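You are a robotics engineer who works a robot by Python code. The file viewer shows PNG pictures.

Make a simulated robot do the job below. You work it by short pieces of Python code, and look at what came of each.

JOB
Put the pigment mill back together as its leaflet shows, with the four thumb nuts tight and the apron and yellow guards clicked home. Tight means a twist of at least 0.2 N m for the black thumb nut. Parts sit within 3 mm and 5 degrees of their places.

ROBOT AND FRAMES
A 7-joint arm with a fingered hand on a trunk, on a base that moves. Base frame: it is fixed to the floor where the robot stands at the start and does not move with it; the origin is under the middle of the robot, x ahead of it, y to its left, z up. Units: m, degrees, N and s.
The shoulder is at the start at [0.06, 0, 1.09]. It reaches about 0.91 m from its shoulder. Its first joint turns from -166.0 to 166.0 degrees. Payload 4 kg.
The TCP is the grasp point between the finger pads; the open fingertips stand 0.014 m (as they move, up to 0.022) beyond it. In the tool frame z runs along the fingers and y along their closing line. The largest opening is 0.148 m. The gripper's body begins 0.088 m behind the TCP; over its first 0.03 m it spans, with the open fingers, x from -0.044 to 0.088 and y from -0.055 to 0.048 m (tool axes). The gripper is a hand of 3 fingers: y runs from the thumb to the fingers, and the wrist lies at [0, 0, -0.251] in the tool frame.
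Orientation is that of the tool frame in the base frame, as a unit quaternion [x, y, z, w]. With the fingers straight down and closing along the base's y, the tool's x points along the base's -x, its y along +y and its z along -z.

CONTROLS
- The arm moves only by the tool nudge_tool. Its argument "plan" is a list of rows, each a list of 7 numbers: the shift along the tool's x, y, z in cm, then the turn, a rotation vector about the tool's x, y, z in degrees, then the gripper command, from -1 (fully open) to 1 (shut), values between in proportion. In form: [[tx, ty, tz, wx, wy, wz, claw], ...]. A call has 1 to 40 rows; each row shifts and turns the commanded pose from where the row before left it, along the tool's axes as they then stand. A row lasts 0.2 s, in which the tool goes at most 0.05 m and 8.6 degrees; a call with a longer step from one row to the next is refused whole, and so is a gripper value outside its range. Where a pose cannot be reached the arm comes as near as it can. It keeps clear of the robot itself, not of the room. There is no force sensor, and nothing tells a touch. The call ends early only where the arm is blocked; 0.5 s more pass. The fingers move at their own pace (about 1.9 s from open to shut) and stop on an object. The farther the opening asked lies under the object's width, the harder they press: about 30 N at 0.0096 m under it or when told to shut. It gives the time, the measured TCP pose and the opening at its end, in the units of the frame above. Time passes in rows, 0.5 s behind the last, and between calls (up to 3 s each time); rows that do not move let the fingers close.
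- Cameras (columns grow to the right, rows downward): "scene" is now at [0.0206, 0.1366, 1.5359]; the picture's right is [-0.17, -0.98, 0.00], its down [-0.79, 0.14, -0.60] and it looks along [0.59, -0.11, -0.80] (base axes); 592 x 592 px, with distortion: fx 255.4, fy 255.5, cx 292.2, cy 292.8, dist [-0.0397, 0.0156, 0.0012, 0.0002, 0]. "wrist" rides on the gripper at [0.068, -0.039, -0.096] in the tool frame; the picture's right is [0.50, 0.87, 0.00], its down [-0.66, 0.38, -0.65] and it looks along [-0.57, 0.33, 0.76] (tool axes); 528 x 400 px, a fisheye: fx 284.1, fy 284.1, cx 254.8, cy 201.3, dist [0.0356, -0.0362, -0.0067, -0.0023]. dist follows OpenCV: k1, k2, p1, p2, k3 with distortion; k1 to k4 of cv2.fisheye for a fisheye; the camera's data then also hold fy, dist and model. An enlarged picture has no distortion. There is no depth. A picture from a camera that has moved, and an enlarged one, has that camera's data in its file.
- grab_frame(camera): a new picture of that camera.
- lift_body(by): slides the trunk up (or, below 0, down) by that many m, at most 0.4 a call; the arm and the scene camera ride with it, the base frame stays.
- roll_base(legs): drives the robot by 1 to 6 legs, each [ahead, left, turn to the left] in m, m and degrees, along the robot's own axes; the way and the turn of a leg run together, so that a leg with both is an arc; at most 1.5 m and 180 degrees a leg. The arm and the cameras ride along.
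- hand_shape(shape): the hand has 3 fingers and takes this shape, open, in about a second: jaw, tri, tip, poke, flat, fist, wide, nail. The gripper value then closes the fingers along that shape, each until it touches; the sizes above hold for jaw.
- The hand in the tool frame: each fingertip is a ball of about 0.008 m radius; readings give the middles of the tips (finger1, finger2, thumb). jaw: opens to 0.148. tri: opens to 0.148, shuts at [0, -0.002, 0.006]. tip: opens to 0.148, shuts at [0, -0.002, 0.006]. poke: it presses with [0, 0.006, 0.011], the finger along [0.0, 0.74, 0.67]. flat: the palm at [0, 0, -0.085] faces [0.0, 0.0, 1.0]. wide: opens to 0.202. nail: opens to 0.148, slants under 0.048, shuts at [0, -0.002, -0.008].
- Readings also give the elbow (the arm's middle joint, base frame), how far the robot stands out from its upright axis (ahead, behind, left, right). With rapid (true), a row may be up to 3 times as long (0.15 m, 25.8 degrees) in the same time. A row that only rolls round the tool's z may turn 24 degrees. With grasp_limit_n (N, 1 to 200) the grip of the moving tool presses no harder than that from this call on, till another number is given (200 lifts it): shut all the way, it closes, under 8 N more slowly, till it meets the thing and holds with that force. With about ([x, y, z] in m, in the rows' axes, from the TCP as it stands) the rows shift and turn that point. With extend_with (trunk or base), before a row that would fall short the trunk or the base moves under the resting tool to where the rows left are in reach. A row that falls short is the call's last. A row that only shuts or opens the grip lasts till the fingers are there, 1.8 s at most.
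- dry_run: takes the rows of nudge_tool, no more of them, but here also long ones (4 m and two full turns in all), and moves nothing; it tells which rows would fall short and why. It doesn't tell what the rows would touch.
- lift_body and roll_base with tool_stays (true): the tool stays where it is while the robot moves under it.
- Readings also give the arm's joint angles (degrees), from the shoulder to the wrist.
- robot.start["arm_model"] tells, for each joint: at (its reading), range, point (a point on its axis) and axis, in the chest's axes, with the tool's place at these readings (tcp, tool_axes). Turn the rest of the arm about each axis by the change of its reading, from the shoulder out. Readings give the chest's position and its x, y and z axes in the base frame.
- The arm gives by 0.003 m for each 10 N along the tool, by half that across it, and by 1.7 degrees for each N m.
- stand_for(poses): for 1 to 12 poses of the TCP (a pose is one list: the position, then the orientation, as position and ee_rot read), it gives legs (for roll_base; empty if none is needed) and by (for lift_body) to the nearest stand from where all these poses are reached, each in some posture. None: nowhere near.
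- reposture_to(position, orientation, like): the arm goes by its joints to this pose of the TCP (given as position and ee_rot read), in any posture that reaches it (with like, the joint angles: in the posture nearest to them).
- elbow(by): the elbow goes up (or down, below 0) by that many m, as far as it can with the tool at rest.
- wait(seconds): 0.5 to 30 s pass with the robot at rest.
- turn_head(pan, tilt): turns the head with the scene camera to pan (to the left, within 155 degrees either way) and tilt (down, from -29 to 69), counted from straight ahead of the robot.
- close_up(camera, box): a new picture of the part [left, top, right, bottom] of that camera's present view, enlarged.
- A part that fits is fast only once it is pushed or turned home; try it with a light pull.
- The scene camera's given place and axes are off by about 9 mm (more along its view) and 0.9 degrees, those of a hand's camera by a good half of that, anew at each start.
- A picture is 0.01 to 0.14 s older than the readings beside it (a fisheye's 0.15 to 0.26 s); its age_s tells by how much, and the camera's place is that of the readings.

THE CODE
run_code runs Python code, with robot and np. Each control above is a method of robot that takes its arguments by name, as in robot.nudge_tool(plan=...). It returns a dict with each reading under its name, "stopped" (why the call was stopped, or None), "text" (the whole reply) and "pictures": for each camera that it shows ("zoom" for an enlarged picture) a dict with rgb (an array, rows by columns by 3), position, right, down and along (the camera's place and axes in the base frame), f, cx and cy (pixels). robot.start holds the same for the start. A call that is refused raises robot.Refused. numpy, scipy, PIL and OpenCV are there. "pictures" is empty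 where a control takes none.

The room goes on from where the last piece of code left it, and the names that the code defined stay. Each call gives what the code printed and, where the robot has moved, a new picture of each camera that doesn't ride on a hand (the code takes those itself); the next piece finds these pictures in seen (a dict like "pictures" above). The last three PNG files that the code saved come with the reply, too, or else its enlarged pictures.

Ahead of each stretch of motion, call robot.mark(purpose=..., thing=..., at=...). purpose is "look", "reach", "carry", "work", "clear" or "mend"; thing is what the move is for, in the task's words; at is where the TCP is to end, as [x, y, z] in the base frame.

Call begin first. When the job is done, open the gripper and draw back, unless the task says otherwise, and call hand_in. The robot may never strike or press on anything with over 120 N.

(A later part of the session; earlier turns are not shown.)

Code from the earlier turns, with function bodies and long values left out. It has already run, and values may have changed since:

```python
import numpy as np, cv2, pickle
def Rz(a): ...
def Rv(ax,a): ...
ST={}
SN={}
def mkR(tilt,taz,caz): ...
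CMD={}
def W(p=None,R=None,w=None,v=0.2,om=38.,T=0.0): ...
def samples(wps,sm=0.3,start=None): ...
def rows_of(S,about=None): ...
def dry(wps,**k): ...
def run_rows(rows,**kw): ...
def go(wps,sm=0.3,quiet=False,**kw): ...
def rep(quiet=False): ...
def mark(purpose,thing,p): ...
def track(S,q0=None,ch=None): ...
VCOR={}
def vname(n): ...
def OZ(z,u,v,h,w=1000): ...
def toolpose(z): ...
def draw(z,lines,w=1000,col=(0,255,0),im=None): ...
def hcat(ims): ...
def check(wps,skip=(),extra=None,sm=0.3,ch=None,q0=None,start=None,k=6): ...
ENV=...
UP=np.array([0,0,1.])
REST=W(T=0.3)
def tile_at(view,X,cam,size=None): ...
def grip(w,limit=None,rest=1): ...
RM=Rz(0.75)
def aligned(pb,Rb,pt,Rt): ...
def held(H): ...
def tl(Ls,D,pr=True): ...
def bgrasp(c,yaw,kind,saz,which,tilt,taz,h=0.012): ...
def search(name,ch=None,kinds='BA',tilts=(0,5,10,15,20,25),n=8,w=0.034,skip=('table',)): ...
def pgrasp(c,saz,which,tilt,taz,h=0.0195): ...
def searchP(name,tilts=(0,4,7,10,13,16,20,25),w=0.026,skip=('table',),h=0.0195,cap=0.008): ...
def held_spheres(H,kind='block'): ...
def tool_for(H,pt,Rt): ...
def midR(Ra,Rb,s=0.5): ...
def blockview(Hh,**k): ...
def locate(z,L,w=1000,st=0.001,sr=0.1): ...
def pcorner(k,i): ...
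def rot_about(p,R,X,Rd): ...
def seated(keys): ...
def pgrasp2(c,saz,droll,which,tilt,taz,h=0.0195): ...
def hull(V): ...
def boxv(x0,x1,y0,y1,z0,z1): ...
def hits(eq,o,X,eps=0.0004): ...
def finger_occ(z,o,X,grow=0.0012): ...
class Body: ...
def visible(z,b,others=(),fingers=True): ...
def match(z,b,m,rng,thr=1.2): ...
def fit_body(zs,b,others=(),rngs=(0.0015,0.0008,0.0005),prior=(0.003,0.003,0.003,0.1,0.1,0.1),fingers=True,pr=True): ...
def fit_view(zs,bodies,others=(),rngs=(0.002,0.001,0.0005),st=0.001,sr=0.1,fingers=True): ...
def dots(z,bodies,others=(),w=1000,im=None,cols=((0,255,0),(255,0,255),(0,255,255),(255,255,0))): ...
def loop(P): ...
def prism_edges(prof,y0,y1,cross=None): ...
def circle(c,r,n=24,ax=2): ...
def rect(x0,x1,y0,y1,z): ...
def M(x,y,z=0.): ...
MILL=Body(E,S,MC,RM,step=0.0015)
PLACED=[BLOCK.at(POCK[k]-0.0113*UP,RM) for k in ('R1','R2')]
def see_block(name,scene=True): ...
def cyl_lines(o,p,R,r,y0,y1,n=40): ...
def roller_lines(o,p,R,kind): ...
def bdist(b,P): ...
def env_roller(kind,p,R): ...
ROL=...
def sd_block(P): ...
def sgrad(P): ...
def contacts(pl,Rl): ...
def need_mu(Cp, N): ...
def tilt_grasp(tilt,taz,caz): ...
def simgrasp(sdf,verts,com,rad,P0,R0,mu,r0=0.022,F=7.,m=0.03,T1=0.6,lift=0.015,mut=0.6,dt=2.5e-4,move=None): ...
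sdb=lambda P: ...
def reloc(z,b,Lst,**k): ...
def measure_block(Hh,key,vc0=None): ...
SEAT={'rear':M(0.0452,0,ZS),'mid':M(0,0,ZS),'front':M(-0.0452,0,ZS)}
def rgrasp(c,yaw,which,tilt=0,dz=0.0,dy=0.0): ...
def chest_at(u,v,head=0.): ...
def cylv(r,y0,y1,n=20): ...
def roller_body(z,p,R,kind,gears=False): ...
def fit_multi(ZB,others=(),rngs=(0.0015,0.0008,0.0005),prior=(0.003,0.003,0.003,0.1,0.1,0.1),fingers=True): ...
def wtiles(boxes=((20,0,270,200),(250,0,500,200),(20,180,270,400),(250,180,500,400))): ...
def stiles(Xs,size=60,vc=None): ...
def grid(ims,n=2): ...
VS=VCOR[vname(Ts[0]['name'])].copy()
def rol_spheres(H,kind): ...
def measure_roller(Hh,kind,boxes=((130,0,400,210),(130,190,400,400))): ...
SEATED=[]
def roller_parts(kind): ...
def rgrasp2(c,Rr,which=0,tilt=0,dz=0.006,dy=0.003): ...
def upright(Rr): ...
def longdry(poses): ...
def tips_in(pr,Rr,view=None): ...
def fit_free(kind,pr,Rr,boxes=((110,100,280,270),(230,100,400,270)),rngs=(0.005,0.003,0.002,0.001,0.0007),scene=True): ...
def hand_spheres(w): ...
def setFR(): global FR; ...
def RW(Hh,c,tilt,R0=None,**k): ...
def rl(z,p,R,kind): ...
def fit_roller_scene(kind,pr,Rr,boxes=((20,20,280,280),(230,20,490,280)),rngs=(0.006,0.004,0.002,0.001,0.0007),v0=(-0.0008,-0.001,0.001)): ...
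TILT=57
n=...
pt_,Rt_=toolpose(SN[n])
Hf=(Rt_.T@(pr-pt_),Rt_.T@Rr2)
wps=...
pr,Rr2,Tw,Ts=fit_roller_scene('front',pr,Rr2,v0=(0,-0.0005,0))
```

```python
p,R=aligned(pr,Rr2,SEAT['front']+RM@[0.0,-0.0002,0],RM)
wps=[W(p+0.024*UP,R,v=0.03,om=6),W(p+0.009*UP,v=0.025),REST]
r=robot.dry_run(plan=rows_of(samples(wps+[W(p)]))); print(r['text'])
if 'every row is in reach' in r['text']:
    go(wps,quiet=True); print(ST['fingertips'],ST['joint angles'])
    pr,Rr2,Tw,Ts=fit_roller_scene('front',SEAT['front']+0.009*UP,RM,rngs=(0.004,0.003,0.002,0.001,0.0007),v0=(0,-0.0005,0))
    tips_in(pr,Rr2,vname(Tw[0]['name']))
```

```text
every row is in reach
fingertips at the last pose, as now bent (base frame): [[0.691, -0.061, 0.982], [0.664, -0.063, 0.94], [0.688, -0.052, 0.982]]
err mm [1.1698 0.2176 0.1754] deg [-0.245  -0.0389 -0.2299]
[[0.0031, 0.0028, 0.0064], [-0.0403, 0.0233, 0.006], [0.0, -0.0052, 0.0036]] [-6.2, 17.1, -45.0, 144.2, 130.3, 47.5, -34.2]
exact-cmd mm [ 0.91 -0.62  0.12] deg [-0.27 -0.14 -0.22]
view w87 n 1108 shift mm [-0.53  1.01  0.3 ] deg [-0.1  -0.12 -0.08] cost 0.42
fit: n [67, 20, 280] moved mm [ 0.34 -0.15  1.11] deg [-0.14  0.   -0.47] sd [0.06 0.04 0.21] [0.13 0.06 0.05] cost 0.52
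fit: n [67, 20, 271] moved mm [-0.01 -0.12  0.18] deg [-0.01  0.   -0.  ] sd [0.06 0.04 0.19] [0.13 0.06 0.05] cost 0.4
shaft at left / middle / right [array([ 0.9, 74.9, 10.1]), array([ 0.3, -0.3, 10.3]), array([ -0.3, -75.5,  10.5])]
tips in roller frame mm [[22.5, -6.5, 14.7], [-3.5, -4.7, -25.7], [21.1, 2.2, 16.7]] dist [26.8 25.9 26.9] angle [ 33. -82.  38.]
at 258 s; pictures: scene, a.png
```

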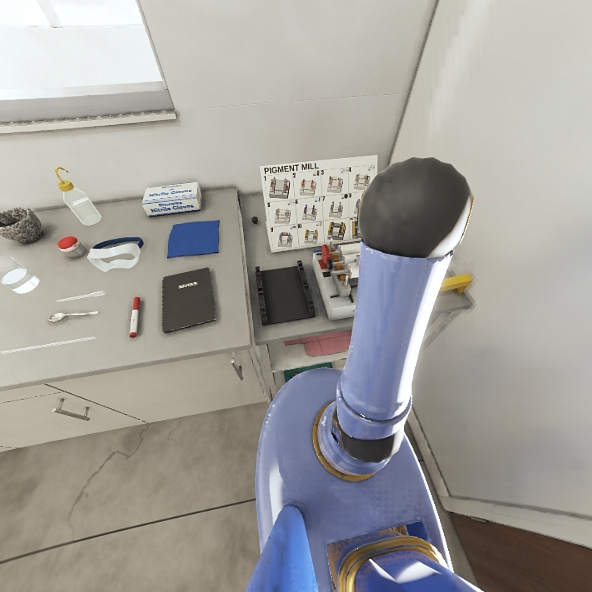

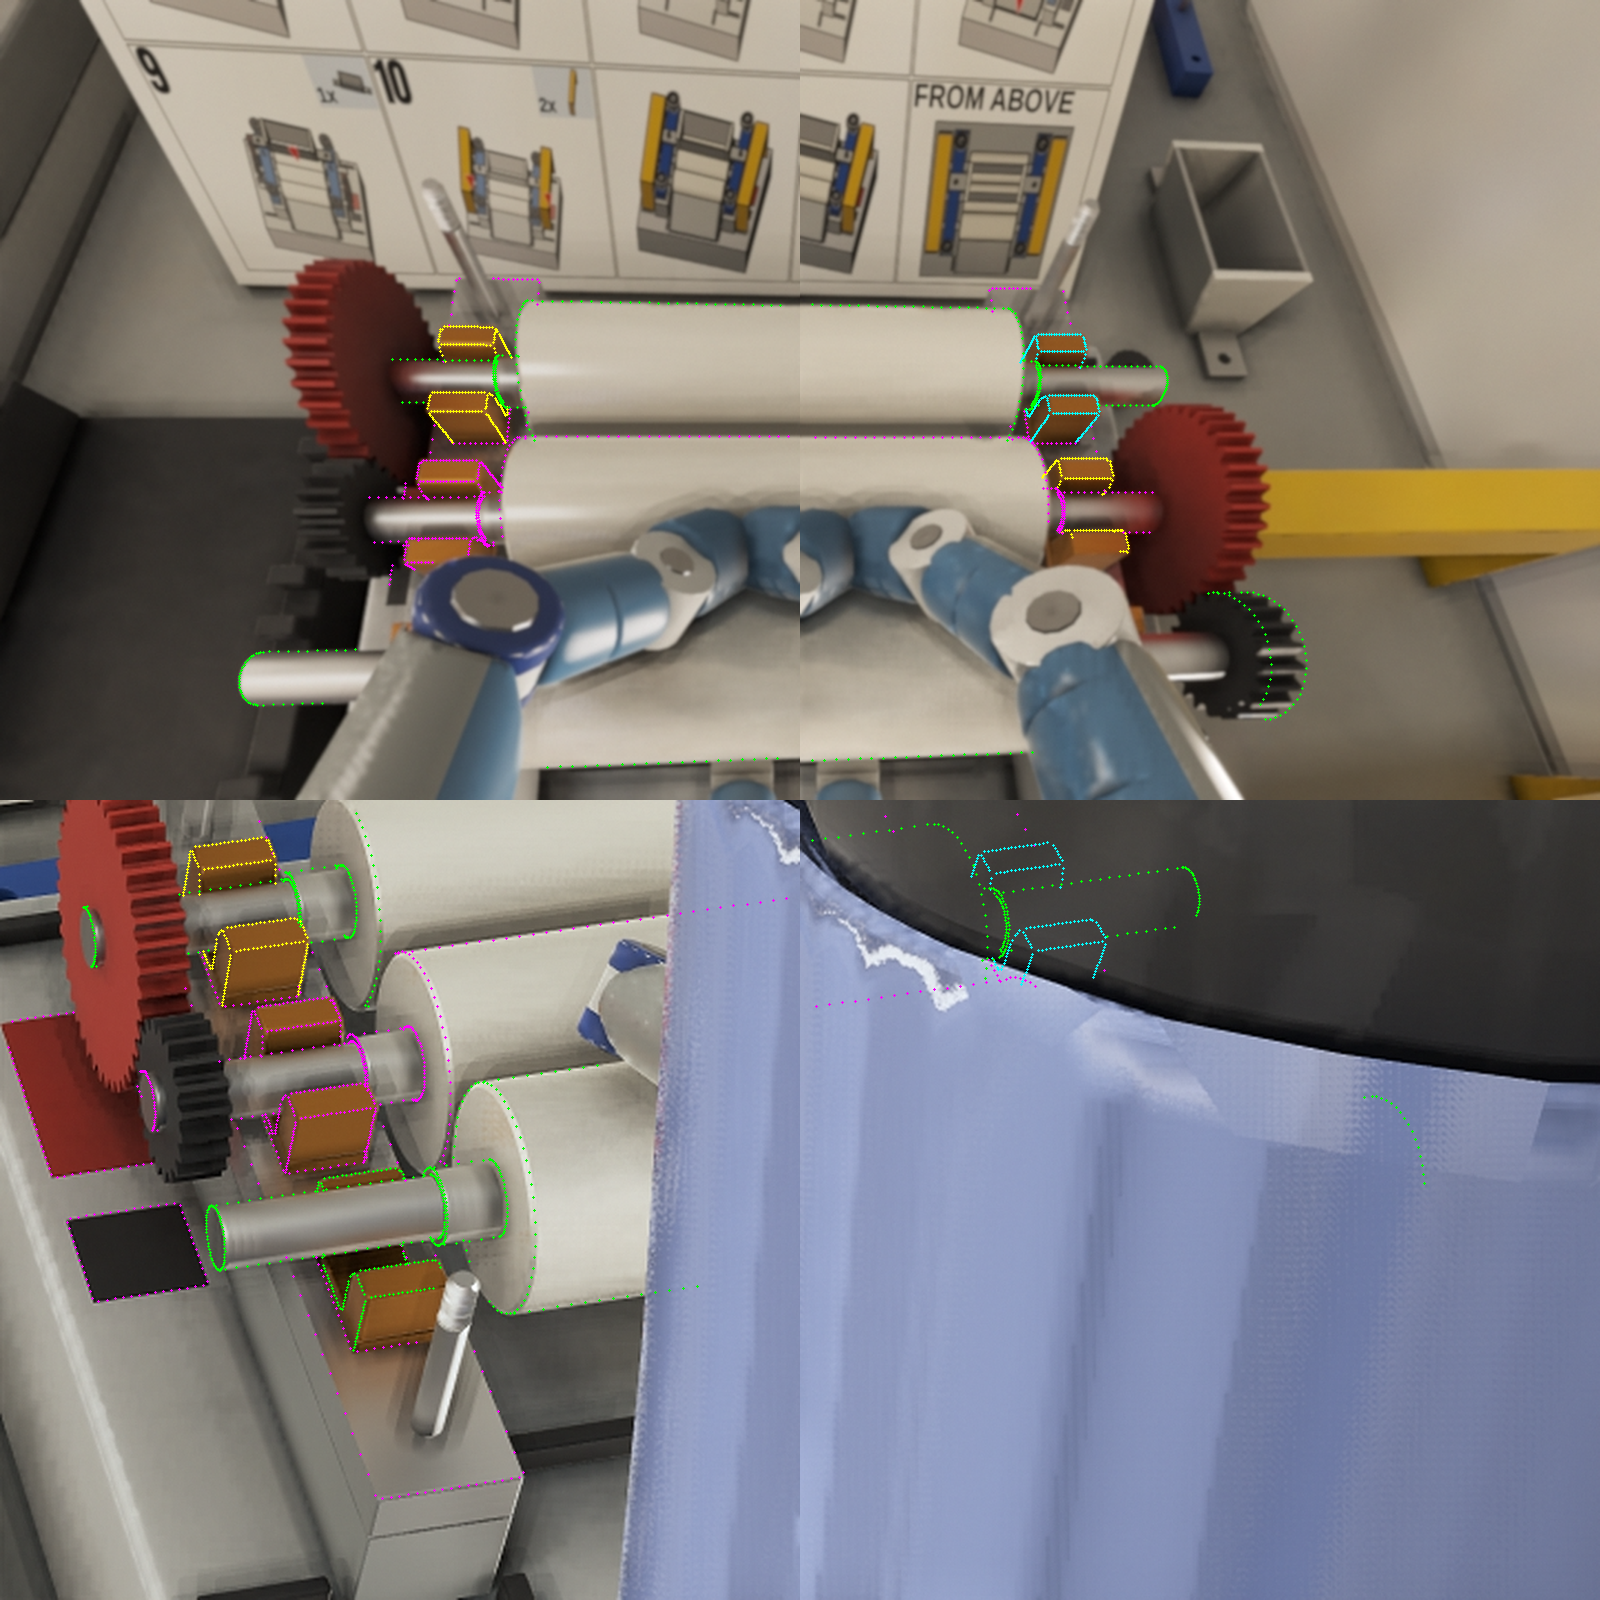

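```python
p=CMD['p']+RM@[-0.0002,0.0002,-0.007]
go([W(p,v=0.015),REST],quiet=True); print(ST['fingertips'],ST['joint angles'])
pr,Rr2,Tw,Ts=fit_roller_scene('front',SEAT['front']+0.003*UP,RM,rngs=(0.003,0.002,0.001,0.0007,0.0005),v0=(0,0,0))
ROL['front']=(SEAT['front'].copy(),RM); env_roller('front',*ROL['front'])
p0,R0=CMD['p'].copy(),CMD['R'].copy(); cS=SEAT['front']
def about_axis(a,d,dz=0):
    D=Rv(RM[:,1],a); R=D@R0; return cS+D@(p0-cS)-d*R[:,2]+dz*UP,R
wps=[W(*about_axis(3,0.012,-0.0015),v=0.05),W(*about_axis(14,0.035,-0.001),v=0.08,om=25),W(*about_axis(30,0.075),v=0.12,om=25),REST]
check(wps,start=(p0,R0,0.098),k=8)
r=robot.dry_run(plan=rows_of(samples(wps))); print(r['text'])
```

```text
err mm [-0.4131 -0.2288  0.6754] deg [-0.245  -0.0389 -0.2299]
[[0.0031, 0.0028, 0.0064], [-0.0403, 0.0233, 0.006], [0.0, -0.0052, 0.0036]] [-5.8, 18.8, -44.7, 144.4, 131.3, 49.3, -34.9]
exact-cmd mm [ 0.19 -0.58  0.47] deg [-0.25 -0.07 -0.18]
view w88 n 1187 shift mm [-0.48  0.18 -0.05] deg [-0.12 -0.11 -0.08] cost 0.42
fit: n [67, 20, 252] moved mm [-0.54 -0.25  0.43] deg [-0.19  0.   -0.4 ] sd [0.06 0.04 0.21] [0.14 0.06 0.05] cost 0.41
fit: n [67, 20, 243] moved mm [-0.01 -0.08  0.07] deg [ 0.01 -0.    0.01] sd [0.06 0.04 0.22] [0.14 0.06 0.05] cost 0.37
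shaft at left / middle / right [array([-0. , 74.9,  3.3]), array([-0.6, -0.3,  3.5]), array([ -1.1, -75.5,   3.7])]
10 rows; ik err 0.0 mm q end [-16.   2. -45. 125.  22.  29.  73.] | rol_front0 2(f2@0), mill 6(f2@0), rol_mid0 8(th@0), rol_front1 17(f2@0), rol_mid1 23(th@0), blkL2 28(th@0), blkR2 33(f1@0), rol_rear0 34(th@0)
every row is in reach
fingertips at the last pose, as now bent (base frame): [[0.662, -0.061, 1.037], [0.619, -0.068, 1.014], [0.66, -0.053, 1.038]]
at 259 s; pictures: scene, a.png
```

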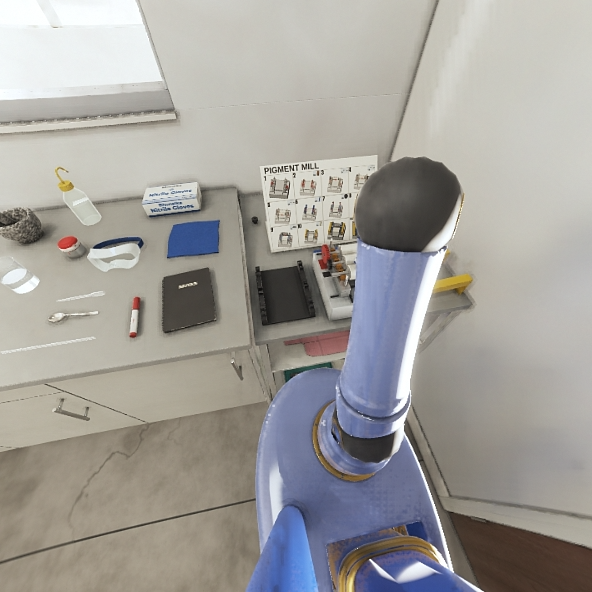

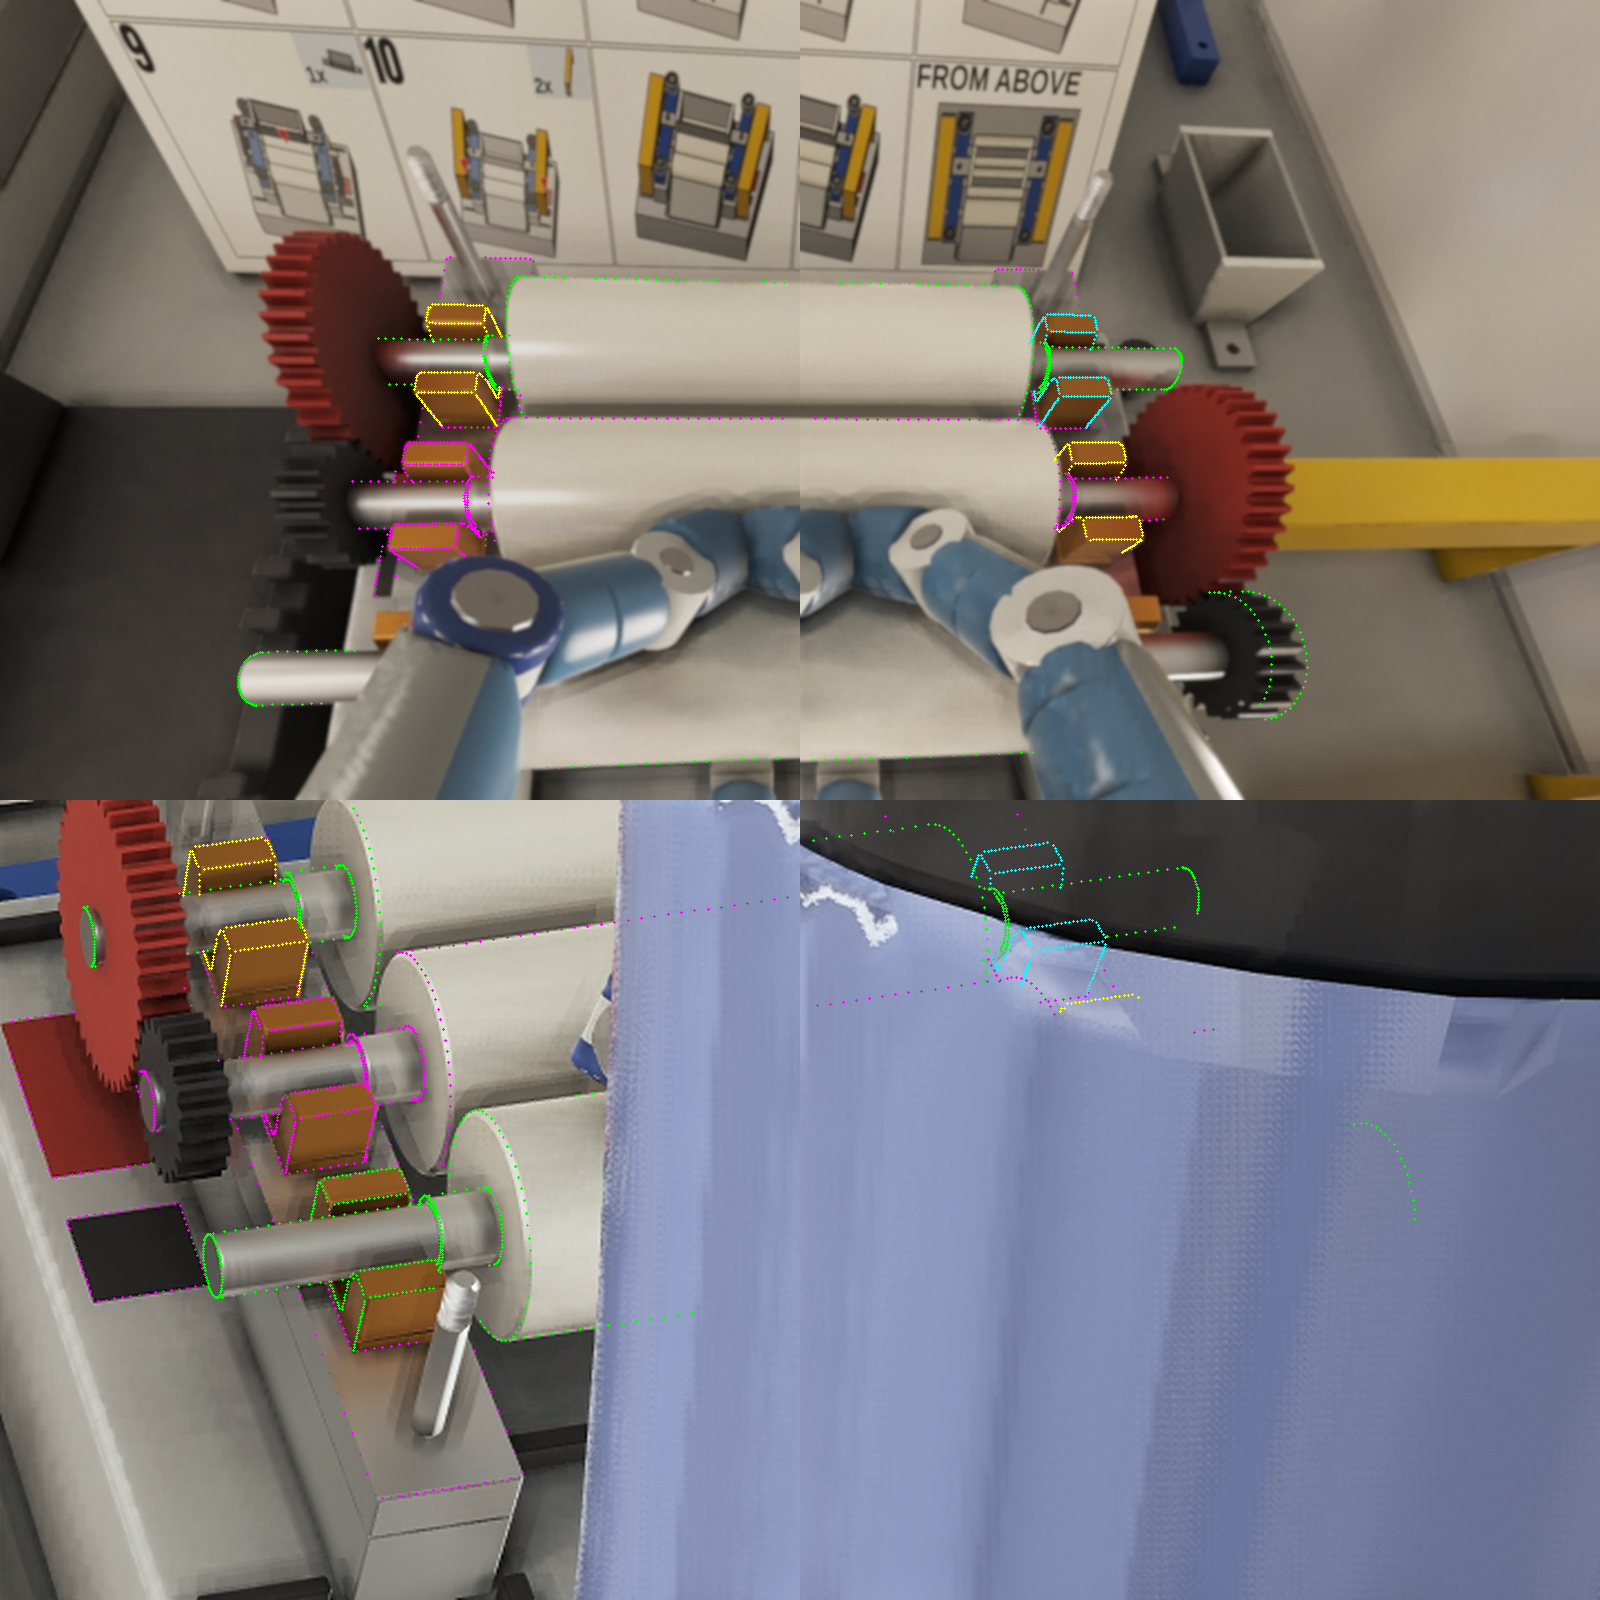

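```python
print({k:(ENV[k]['c'],ENV[k]['h']) for k in ('capA','leaflet','mill')})
Rc0=mkR(0,0,62)
wpsA=[W(*about_axis(3,0.012,-0.0015),v=0.05),W(*about_axis(16,0.035,-0.001),v=0.08,om=25),W(*about_axis(38,0.07),v=0.12,om=28)]
pA=wpsA[-1]['p']; RA=wpsA[-1]['R']; print(pA)
wpsB=[W(np.array([0.72,-0.185,1.04]),midR(RA,Rc0,0.55),0.07,om=35),W(np.array([0.825,-0.18,1.02]),midR(RA,Rc0,0.95),0.05),W(np.array([0.838,-0.18,0.955]),Rc0,0.046,v=0.12),REST]
S=samples(wpsA+wpsB,start=(p0,R0,0.098)); print(np.array([q for q,e in track(S)]).round(0)[::2])
check(wpsA+wpsB,start=(p0,R0,0.098),k=8)
r=robot.dry_run(plan=rows_of(S)); print(r['text'])
```

```text
{'capA': (array([ 0.846, -0.176,  0.858]), array([0.011, 0.094, 0.008])), 'leaflet': (array([ 0.9605, -0.129 ,  0.984 ]), array([0.002, 0.208, 0.151])), 'mill': (array([ 0.678, -0.189,  0.885]), array([0.123, 0.124, 0.035]))}
[ 0.6443 -0.1874  1.0371]
[[ -6.  19. -45. 144. 131.  49. -35.]
 [ -7.  14. -45. 143. 124.  40. -30.]
 [ -8.   6. -43. 138.  99.  23.  -5.]
 [-15.   5. -45. 130.  46.  22.  49.]
 [-21.   9. -50. 119.  23.  36.  74.]
 [-17.  16. -47. 109.  25.  47.  65.]
 [-11.  23. -43.  98.  26.  56.  54.]
 [ -6.  32. -38.  84.  26.  65.  44.]
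 [  0.  47. -33.  60.  26.  78.  38.]
 [  4.  57. -31.  44.  26.  83.  35.]
 [  4.  61. -30.  43.  26.  81.  34.]
 [  4.  61. -30.  43.  26.  81.  34.]]
22 rows; ik err 0.0 mm q end [  4.  61. -30.  43.  26.  81.  34.] | rol_front0 2(f2@0), mill 6(f2@0), rol_mid0 8(th@0), rol_front1 17(f2@0), rol_mid1 23(th@0), rol_rear0 27(f2@15), railL 28(th@21), blkL2 28(th@0)
every row is in reach
fingertips at the last pose, as now bent (base frame): [[0.862, -0.009, 0.948], [0.843, -0.055, 0.948], [0.853, -0.006, 0.95]]
at 259 s; pictures: scene
```

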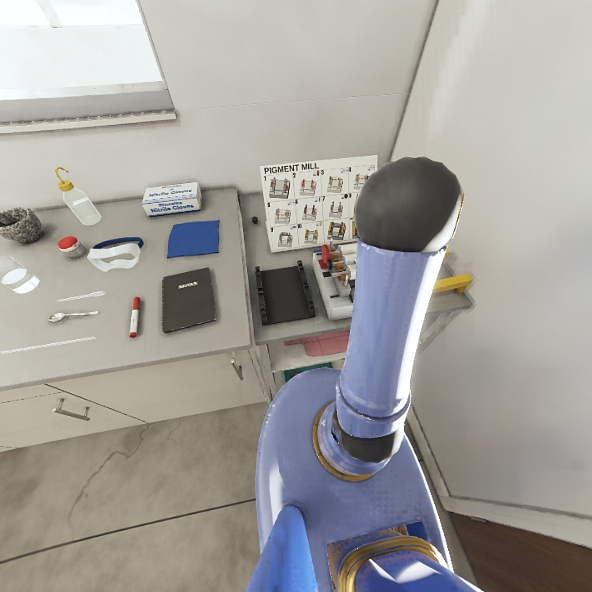

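```python
mark('clear','front roller',pA)
r=grip(0.098,rest=0)
S=samples(wpsA+wpsB); rows=rows_of(S)
r=run_rows(rows[:8]); print(r['stopped'])
if not r['stopped']:
    mark('reach','blue cap',[0.84,-0.177,0.866])
    r=run_rows(rows[8:]); CMD['p'],CMD['R'],CMD['w']=S[-1]; rep()
SEATED.append('front')
Tw=wtiles(); VW=vname(Tw[0]['name'])
Ts=stiles([M(-0.02,0.07,0.01),M(-0.02,-0.07,0.01)],60,VS)
grid([draw(z,[],800) for z in Tw]).save('a.png')
hcat([dots(z,[roller_body(z,*ROL[k],k) for k in SEATED]+[MILL],PLACED) for z in Ts]).save('b.png')
```

```text
t 260.6 width 0.0975 r [0.0571 0.057  0.0587] z [0.0064 0.005  0.006 ] None
None
err mm [-0.1749  0.4602 -2.1   ] deg [ 0.0719  0.2458 -0.2162]
t 265.4 stopped None p [ 0.8378 -0.1795  0.9529] z [-0.0043  0.0013 -1.    ] y [ 0.5267 -0.85   -0.0033] w 0.0453 jaw
  q [5.0, 60.7, -28.4, 43.0, 24.8, 80.5, 34.3] elbow [ 0.5342 -0.0642  1.2269] tips [[0.0266, 0.0145, 0.0064], [-0.0269, 0.0153, 0.0061], [0.0, -0.0309, 0.0052]]
exact-cmd mm [ 0.32  0.3  -2.12] deg [ 0.03  0.04 -0.36]
at 265 s; pictures: scene, a.png, b.png
```

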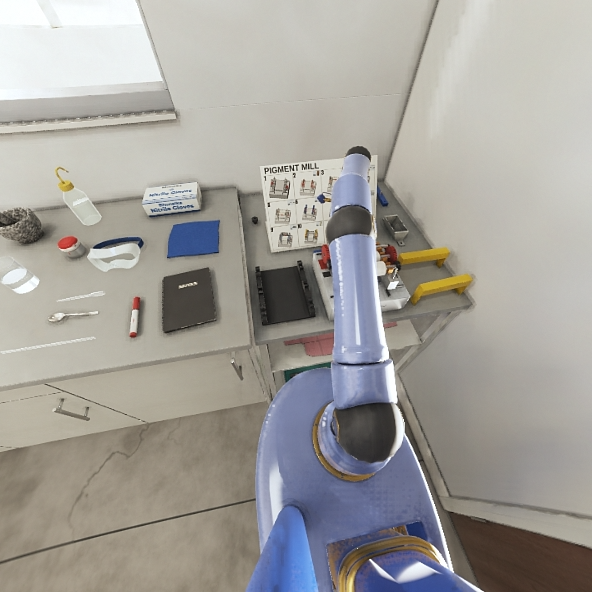

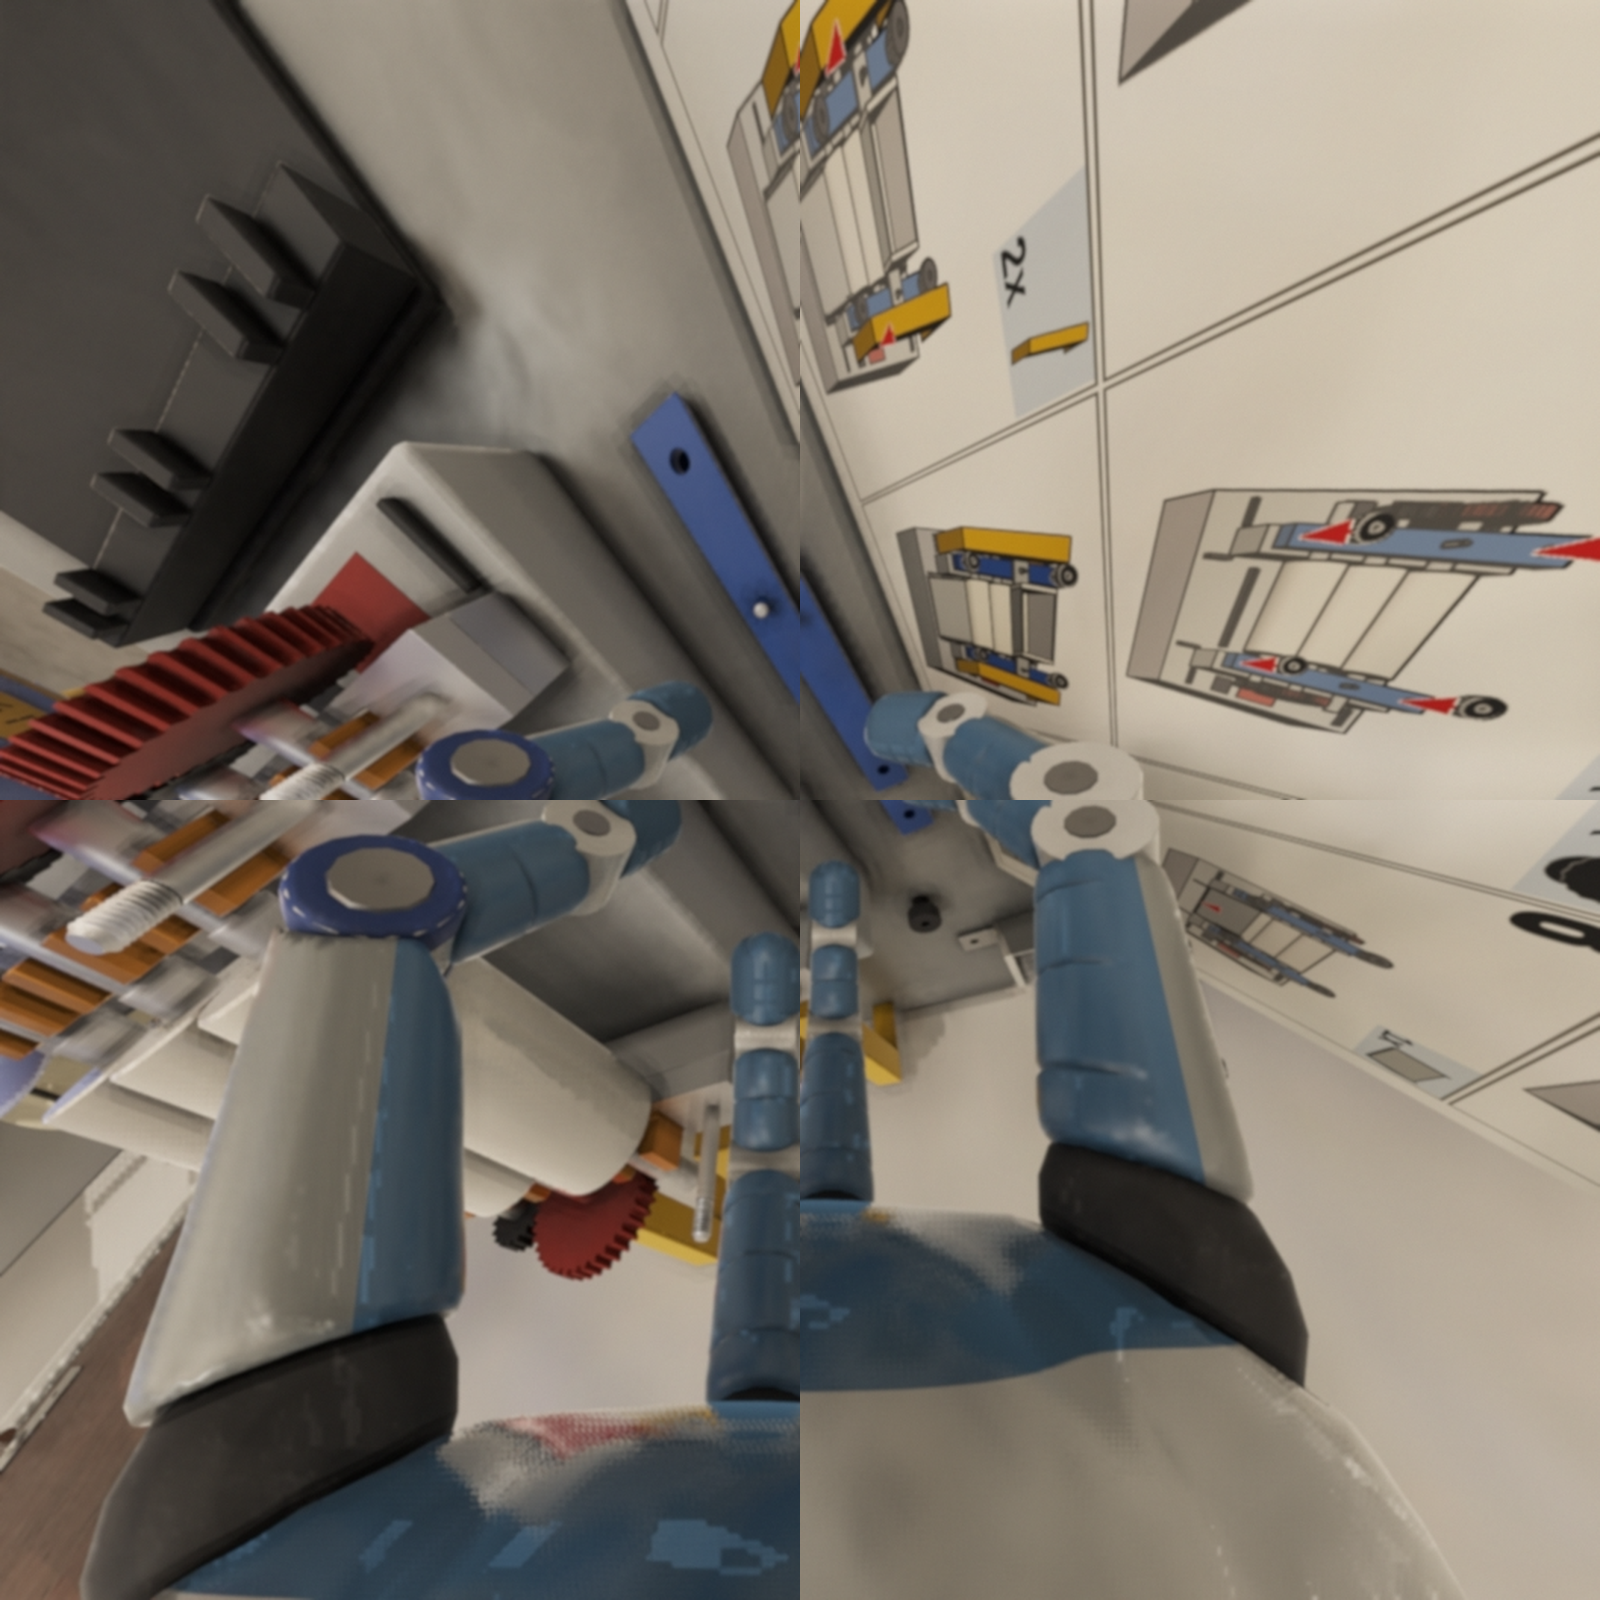

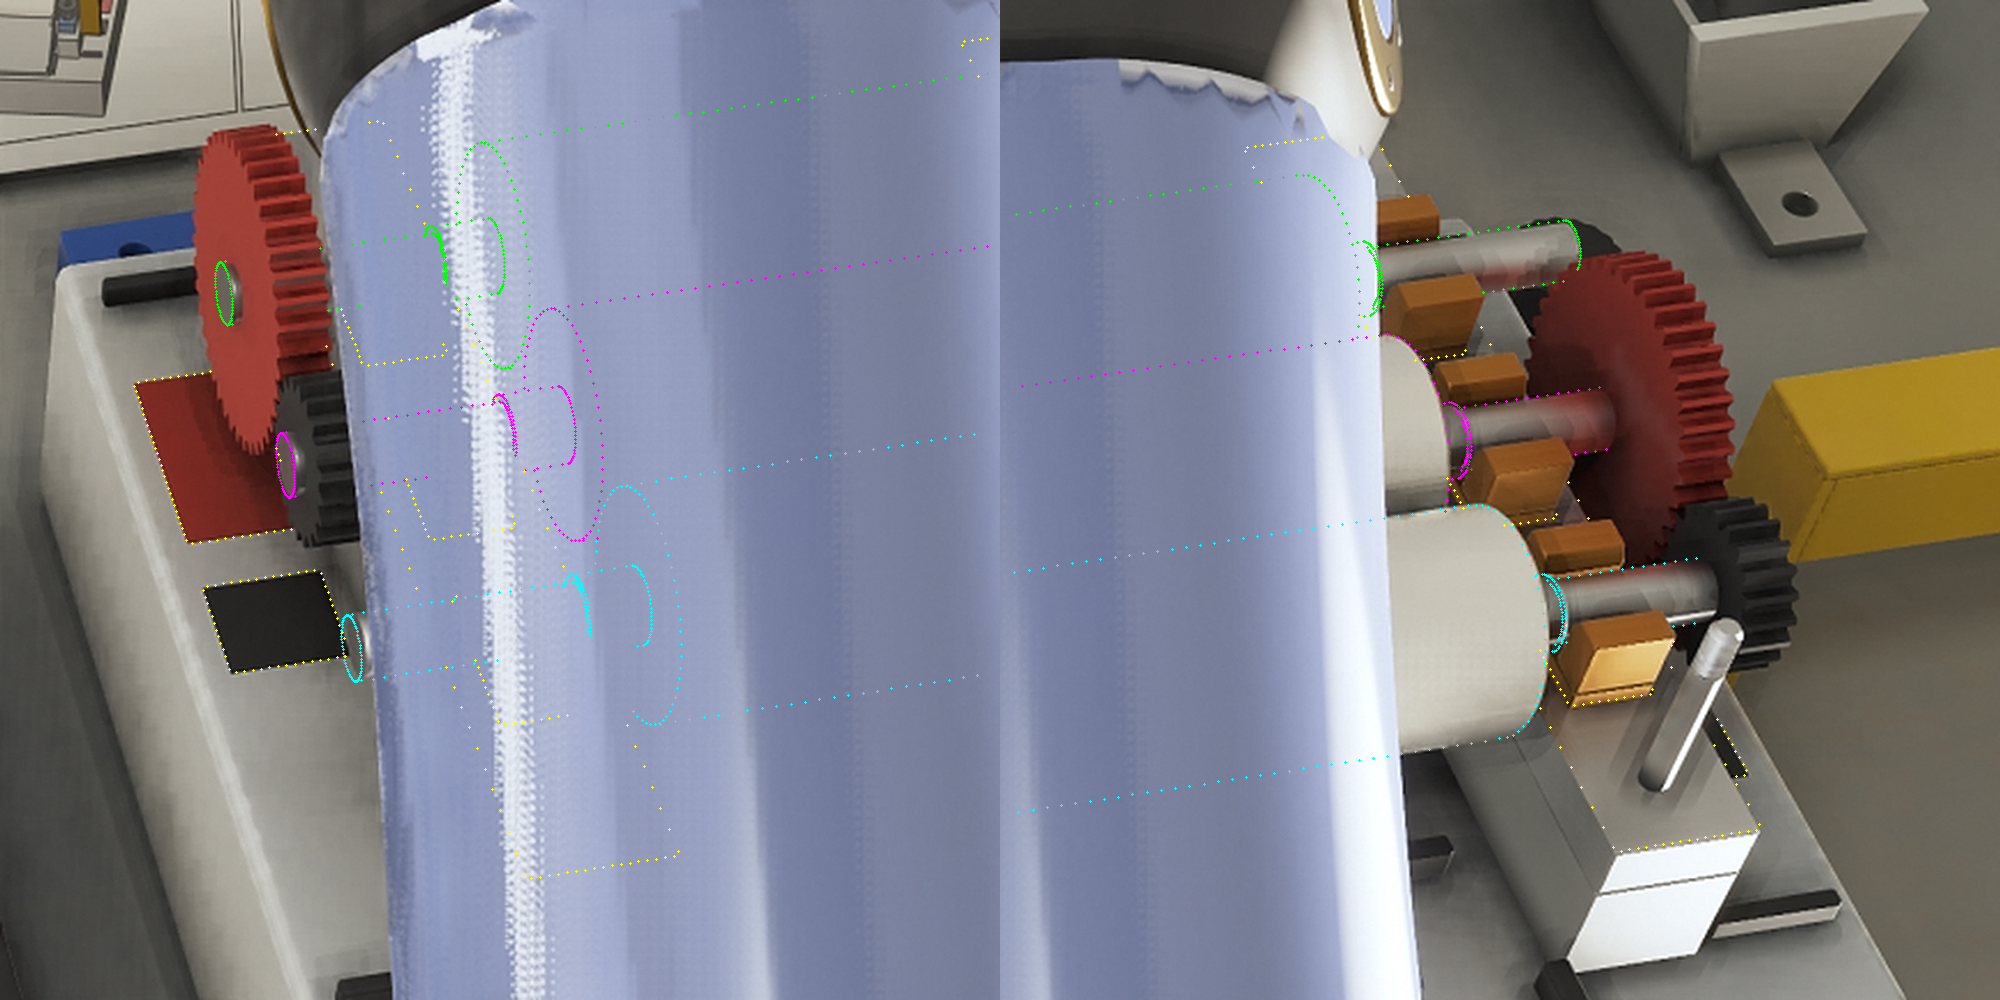

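```python
VCOR[VW]=np.zeros(6)
ROL['front']=(SEAT['front'].copy(),RM)
fit_view(Tw,[MILL]+PLACED+[roller_body(Tw[0],*ROL[k],k) for k in SEATED],rngs=(0.002,0.001,0.0005),st=0.002)
zc=[tile_at(VW,np.array(X),'wrist',88) for X in ([0.841,-0.10,0.866],[0.843,-0.16,0.87],[0.847,-0.25,0.866])]
hcat([draw(z,[],660) for z in zc]).save('a.png')
hcat([dots(z,[MILL]+PLACED+[roller_body(z,*ROL[k],k) for k in SEATED]) for z in (Tw[0],Tw[2])]).save('b.png')
```

```text
view w89 n 964 shift mm [ 0.06 -0.85  0.1 ] deg [ 0.16  0.07 -0.23] cost 0.54
at 265 s; pictures: a.png, b.png
```

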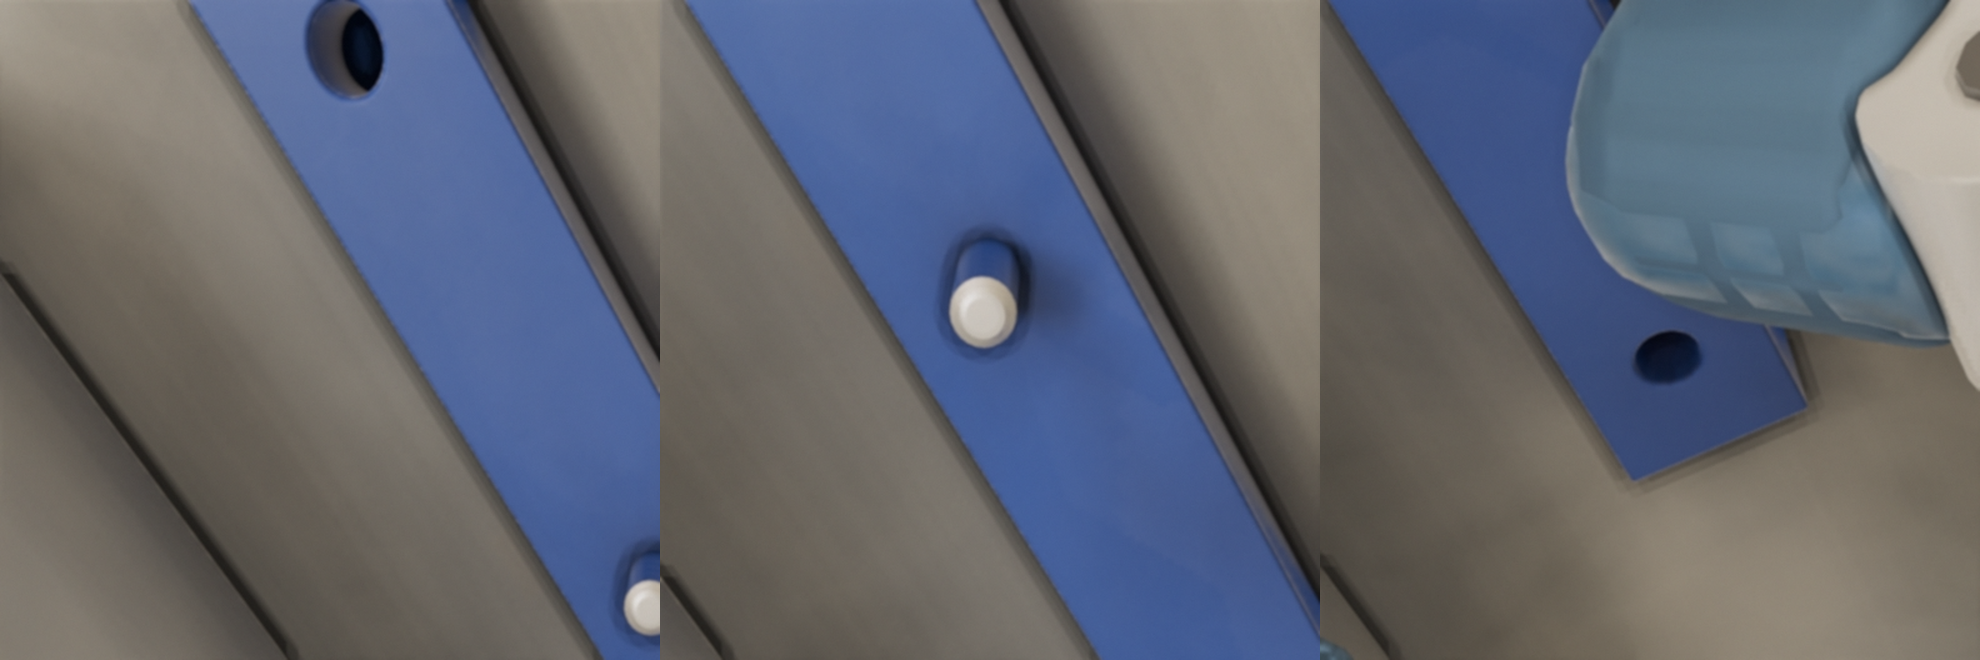

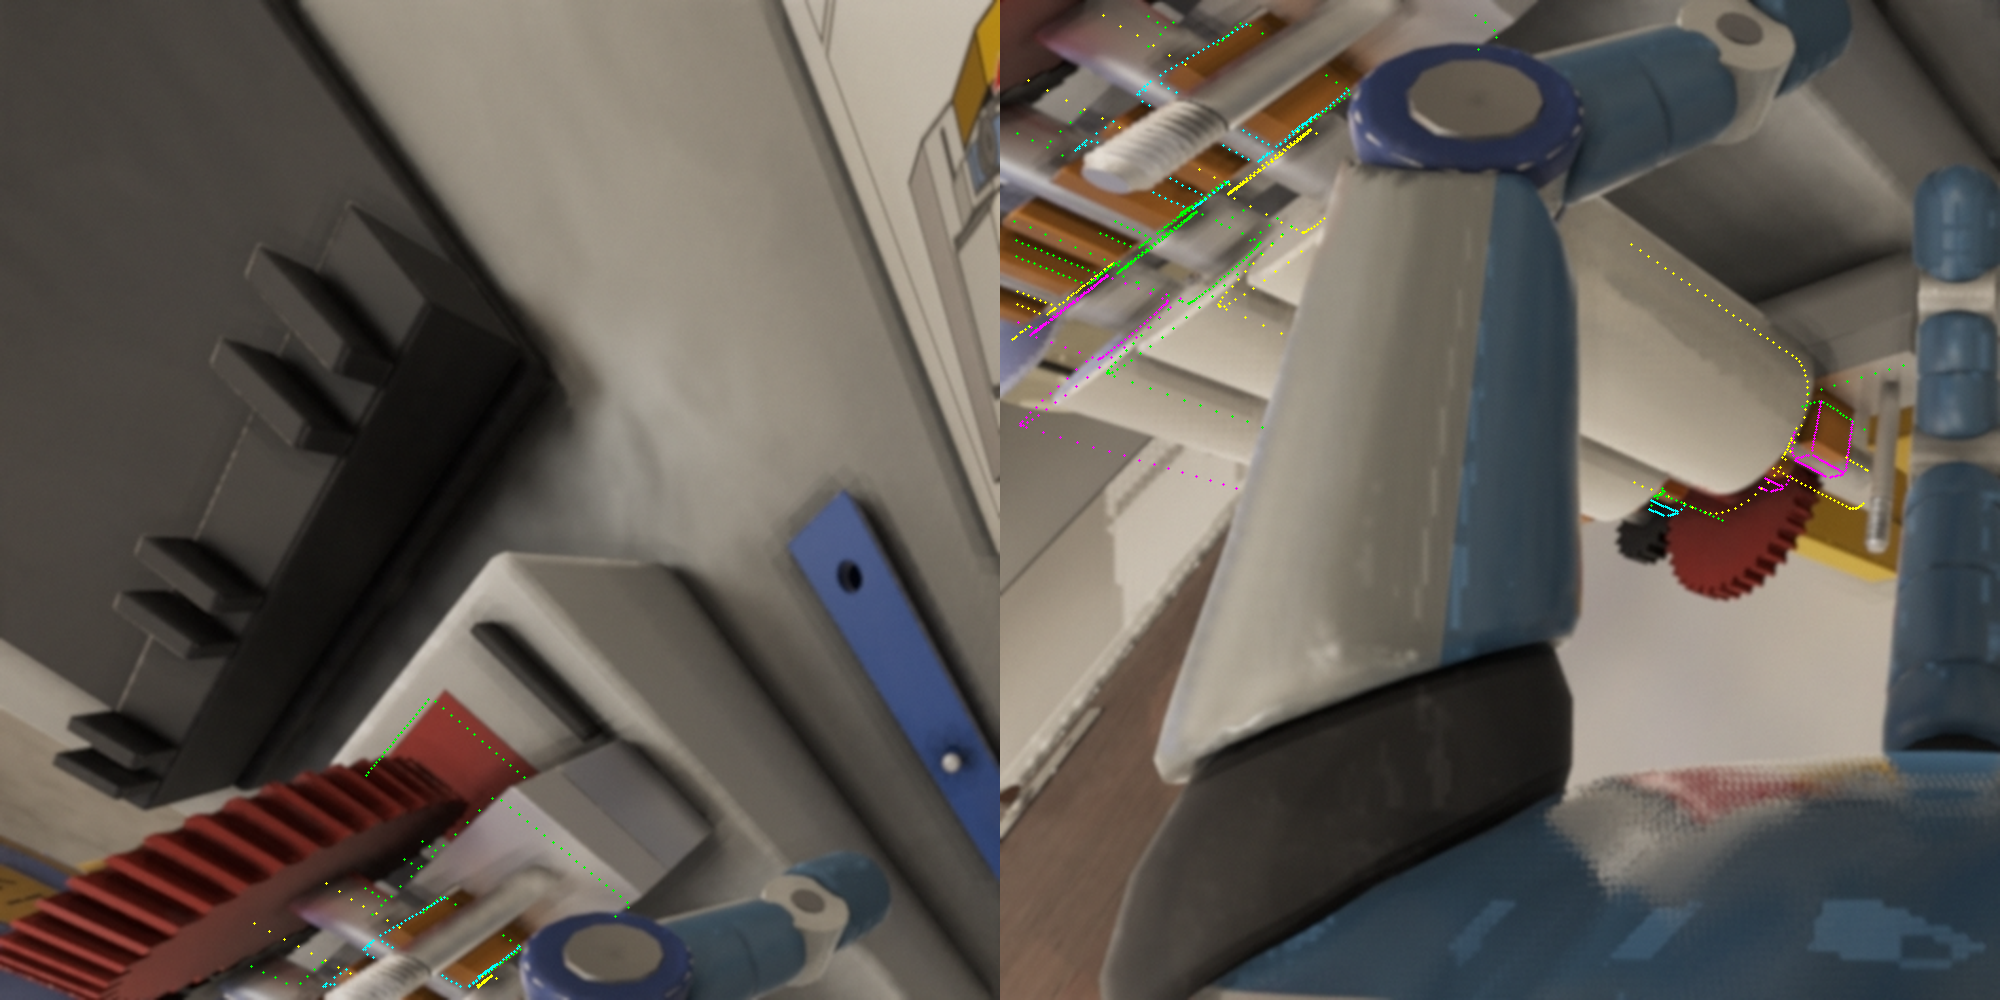

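```python
print(VCOR[VW], SN[VW].get('age_s'), zc[0].get('age_s'), [z['box'] for z in zc])
VCOR[VW]=np.zeros(6)
for z,px in ((zc[0],(346,48)),(zc[1],(983-660,313)),(zc[2],(1667-1320,357))):
    print(OZ(z,*px,0.8662,660),OZ(z,*px,0.878,660))
Tw2=wtiles(); VW2=vname(Tw2[0]['name']); VCOR[VW2]=np.zeros(6)
print(np.abs(Tw2[0]['rgb'].astype(int)-Tw[0]['rgb']).mean())
hcat([dots(z,[MILL]+PLACED+[roller_body(z,*ROL[k],k) for k in SEATED]) for z in (Tw2[0],Tw2[2])]).save('b.png')
print(ST['chest position'],ST['chest axes'],ST['robot x, y, heading'])
```

```text
[ 0.0001 -0.0008  0.0001  0.0028  0.0012 -0.004 ] 0.254 0.254 [[147, 0, 235, 88], [201, 41, 289, 129], [264, 137, 352, 225]]
[ 0.8438 -0.0964  0.8662] [ 0.8459 -0.0977  0.878 ]
[ 0.8435 -0.1557  0.8662] [ 0.8456 -0.153   0.878 ]
[ 0.8495 -0.2528  0.8662] [ 0.8512 -0.2436  0.878 ]
exact-cmd mm [ 0.32  0.3  -2.12] deg [ 0.03  0.04 -0.36]
1.2586602291857973
[0.1687, 0.0146, 1.0893] [[0.9795, 0.2012, -0.0002], [-0.2012, 0.9795, 0.0], [0.0002, 0.0, 1.0]] [0.1717, 0.0148, 11.6]
at 265 s; pictures: b.png
```

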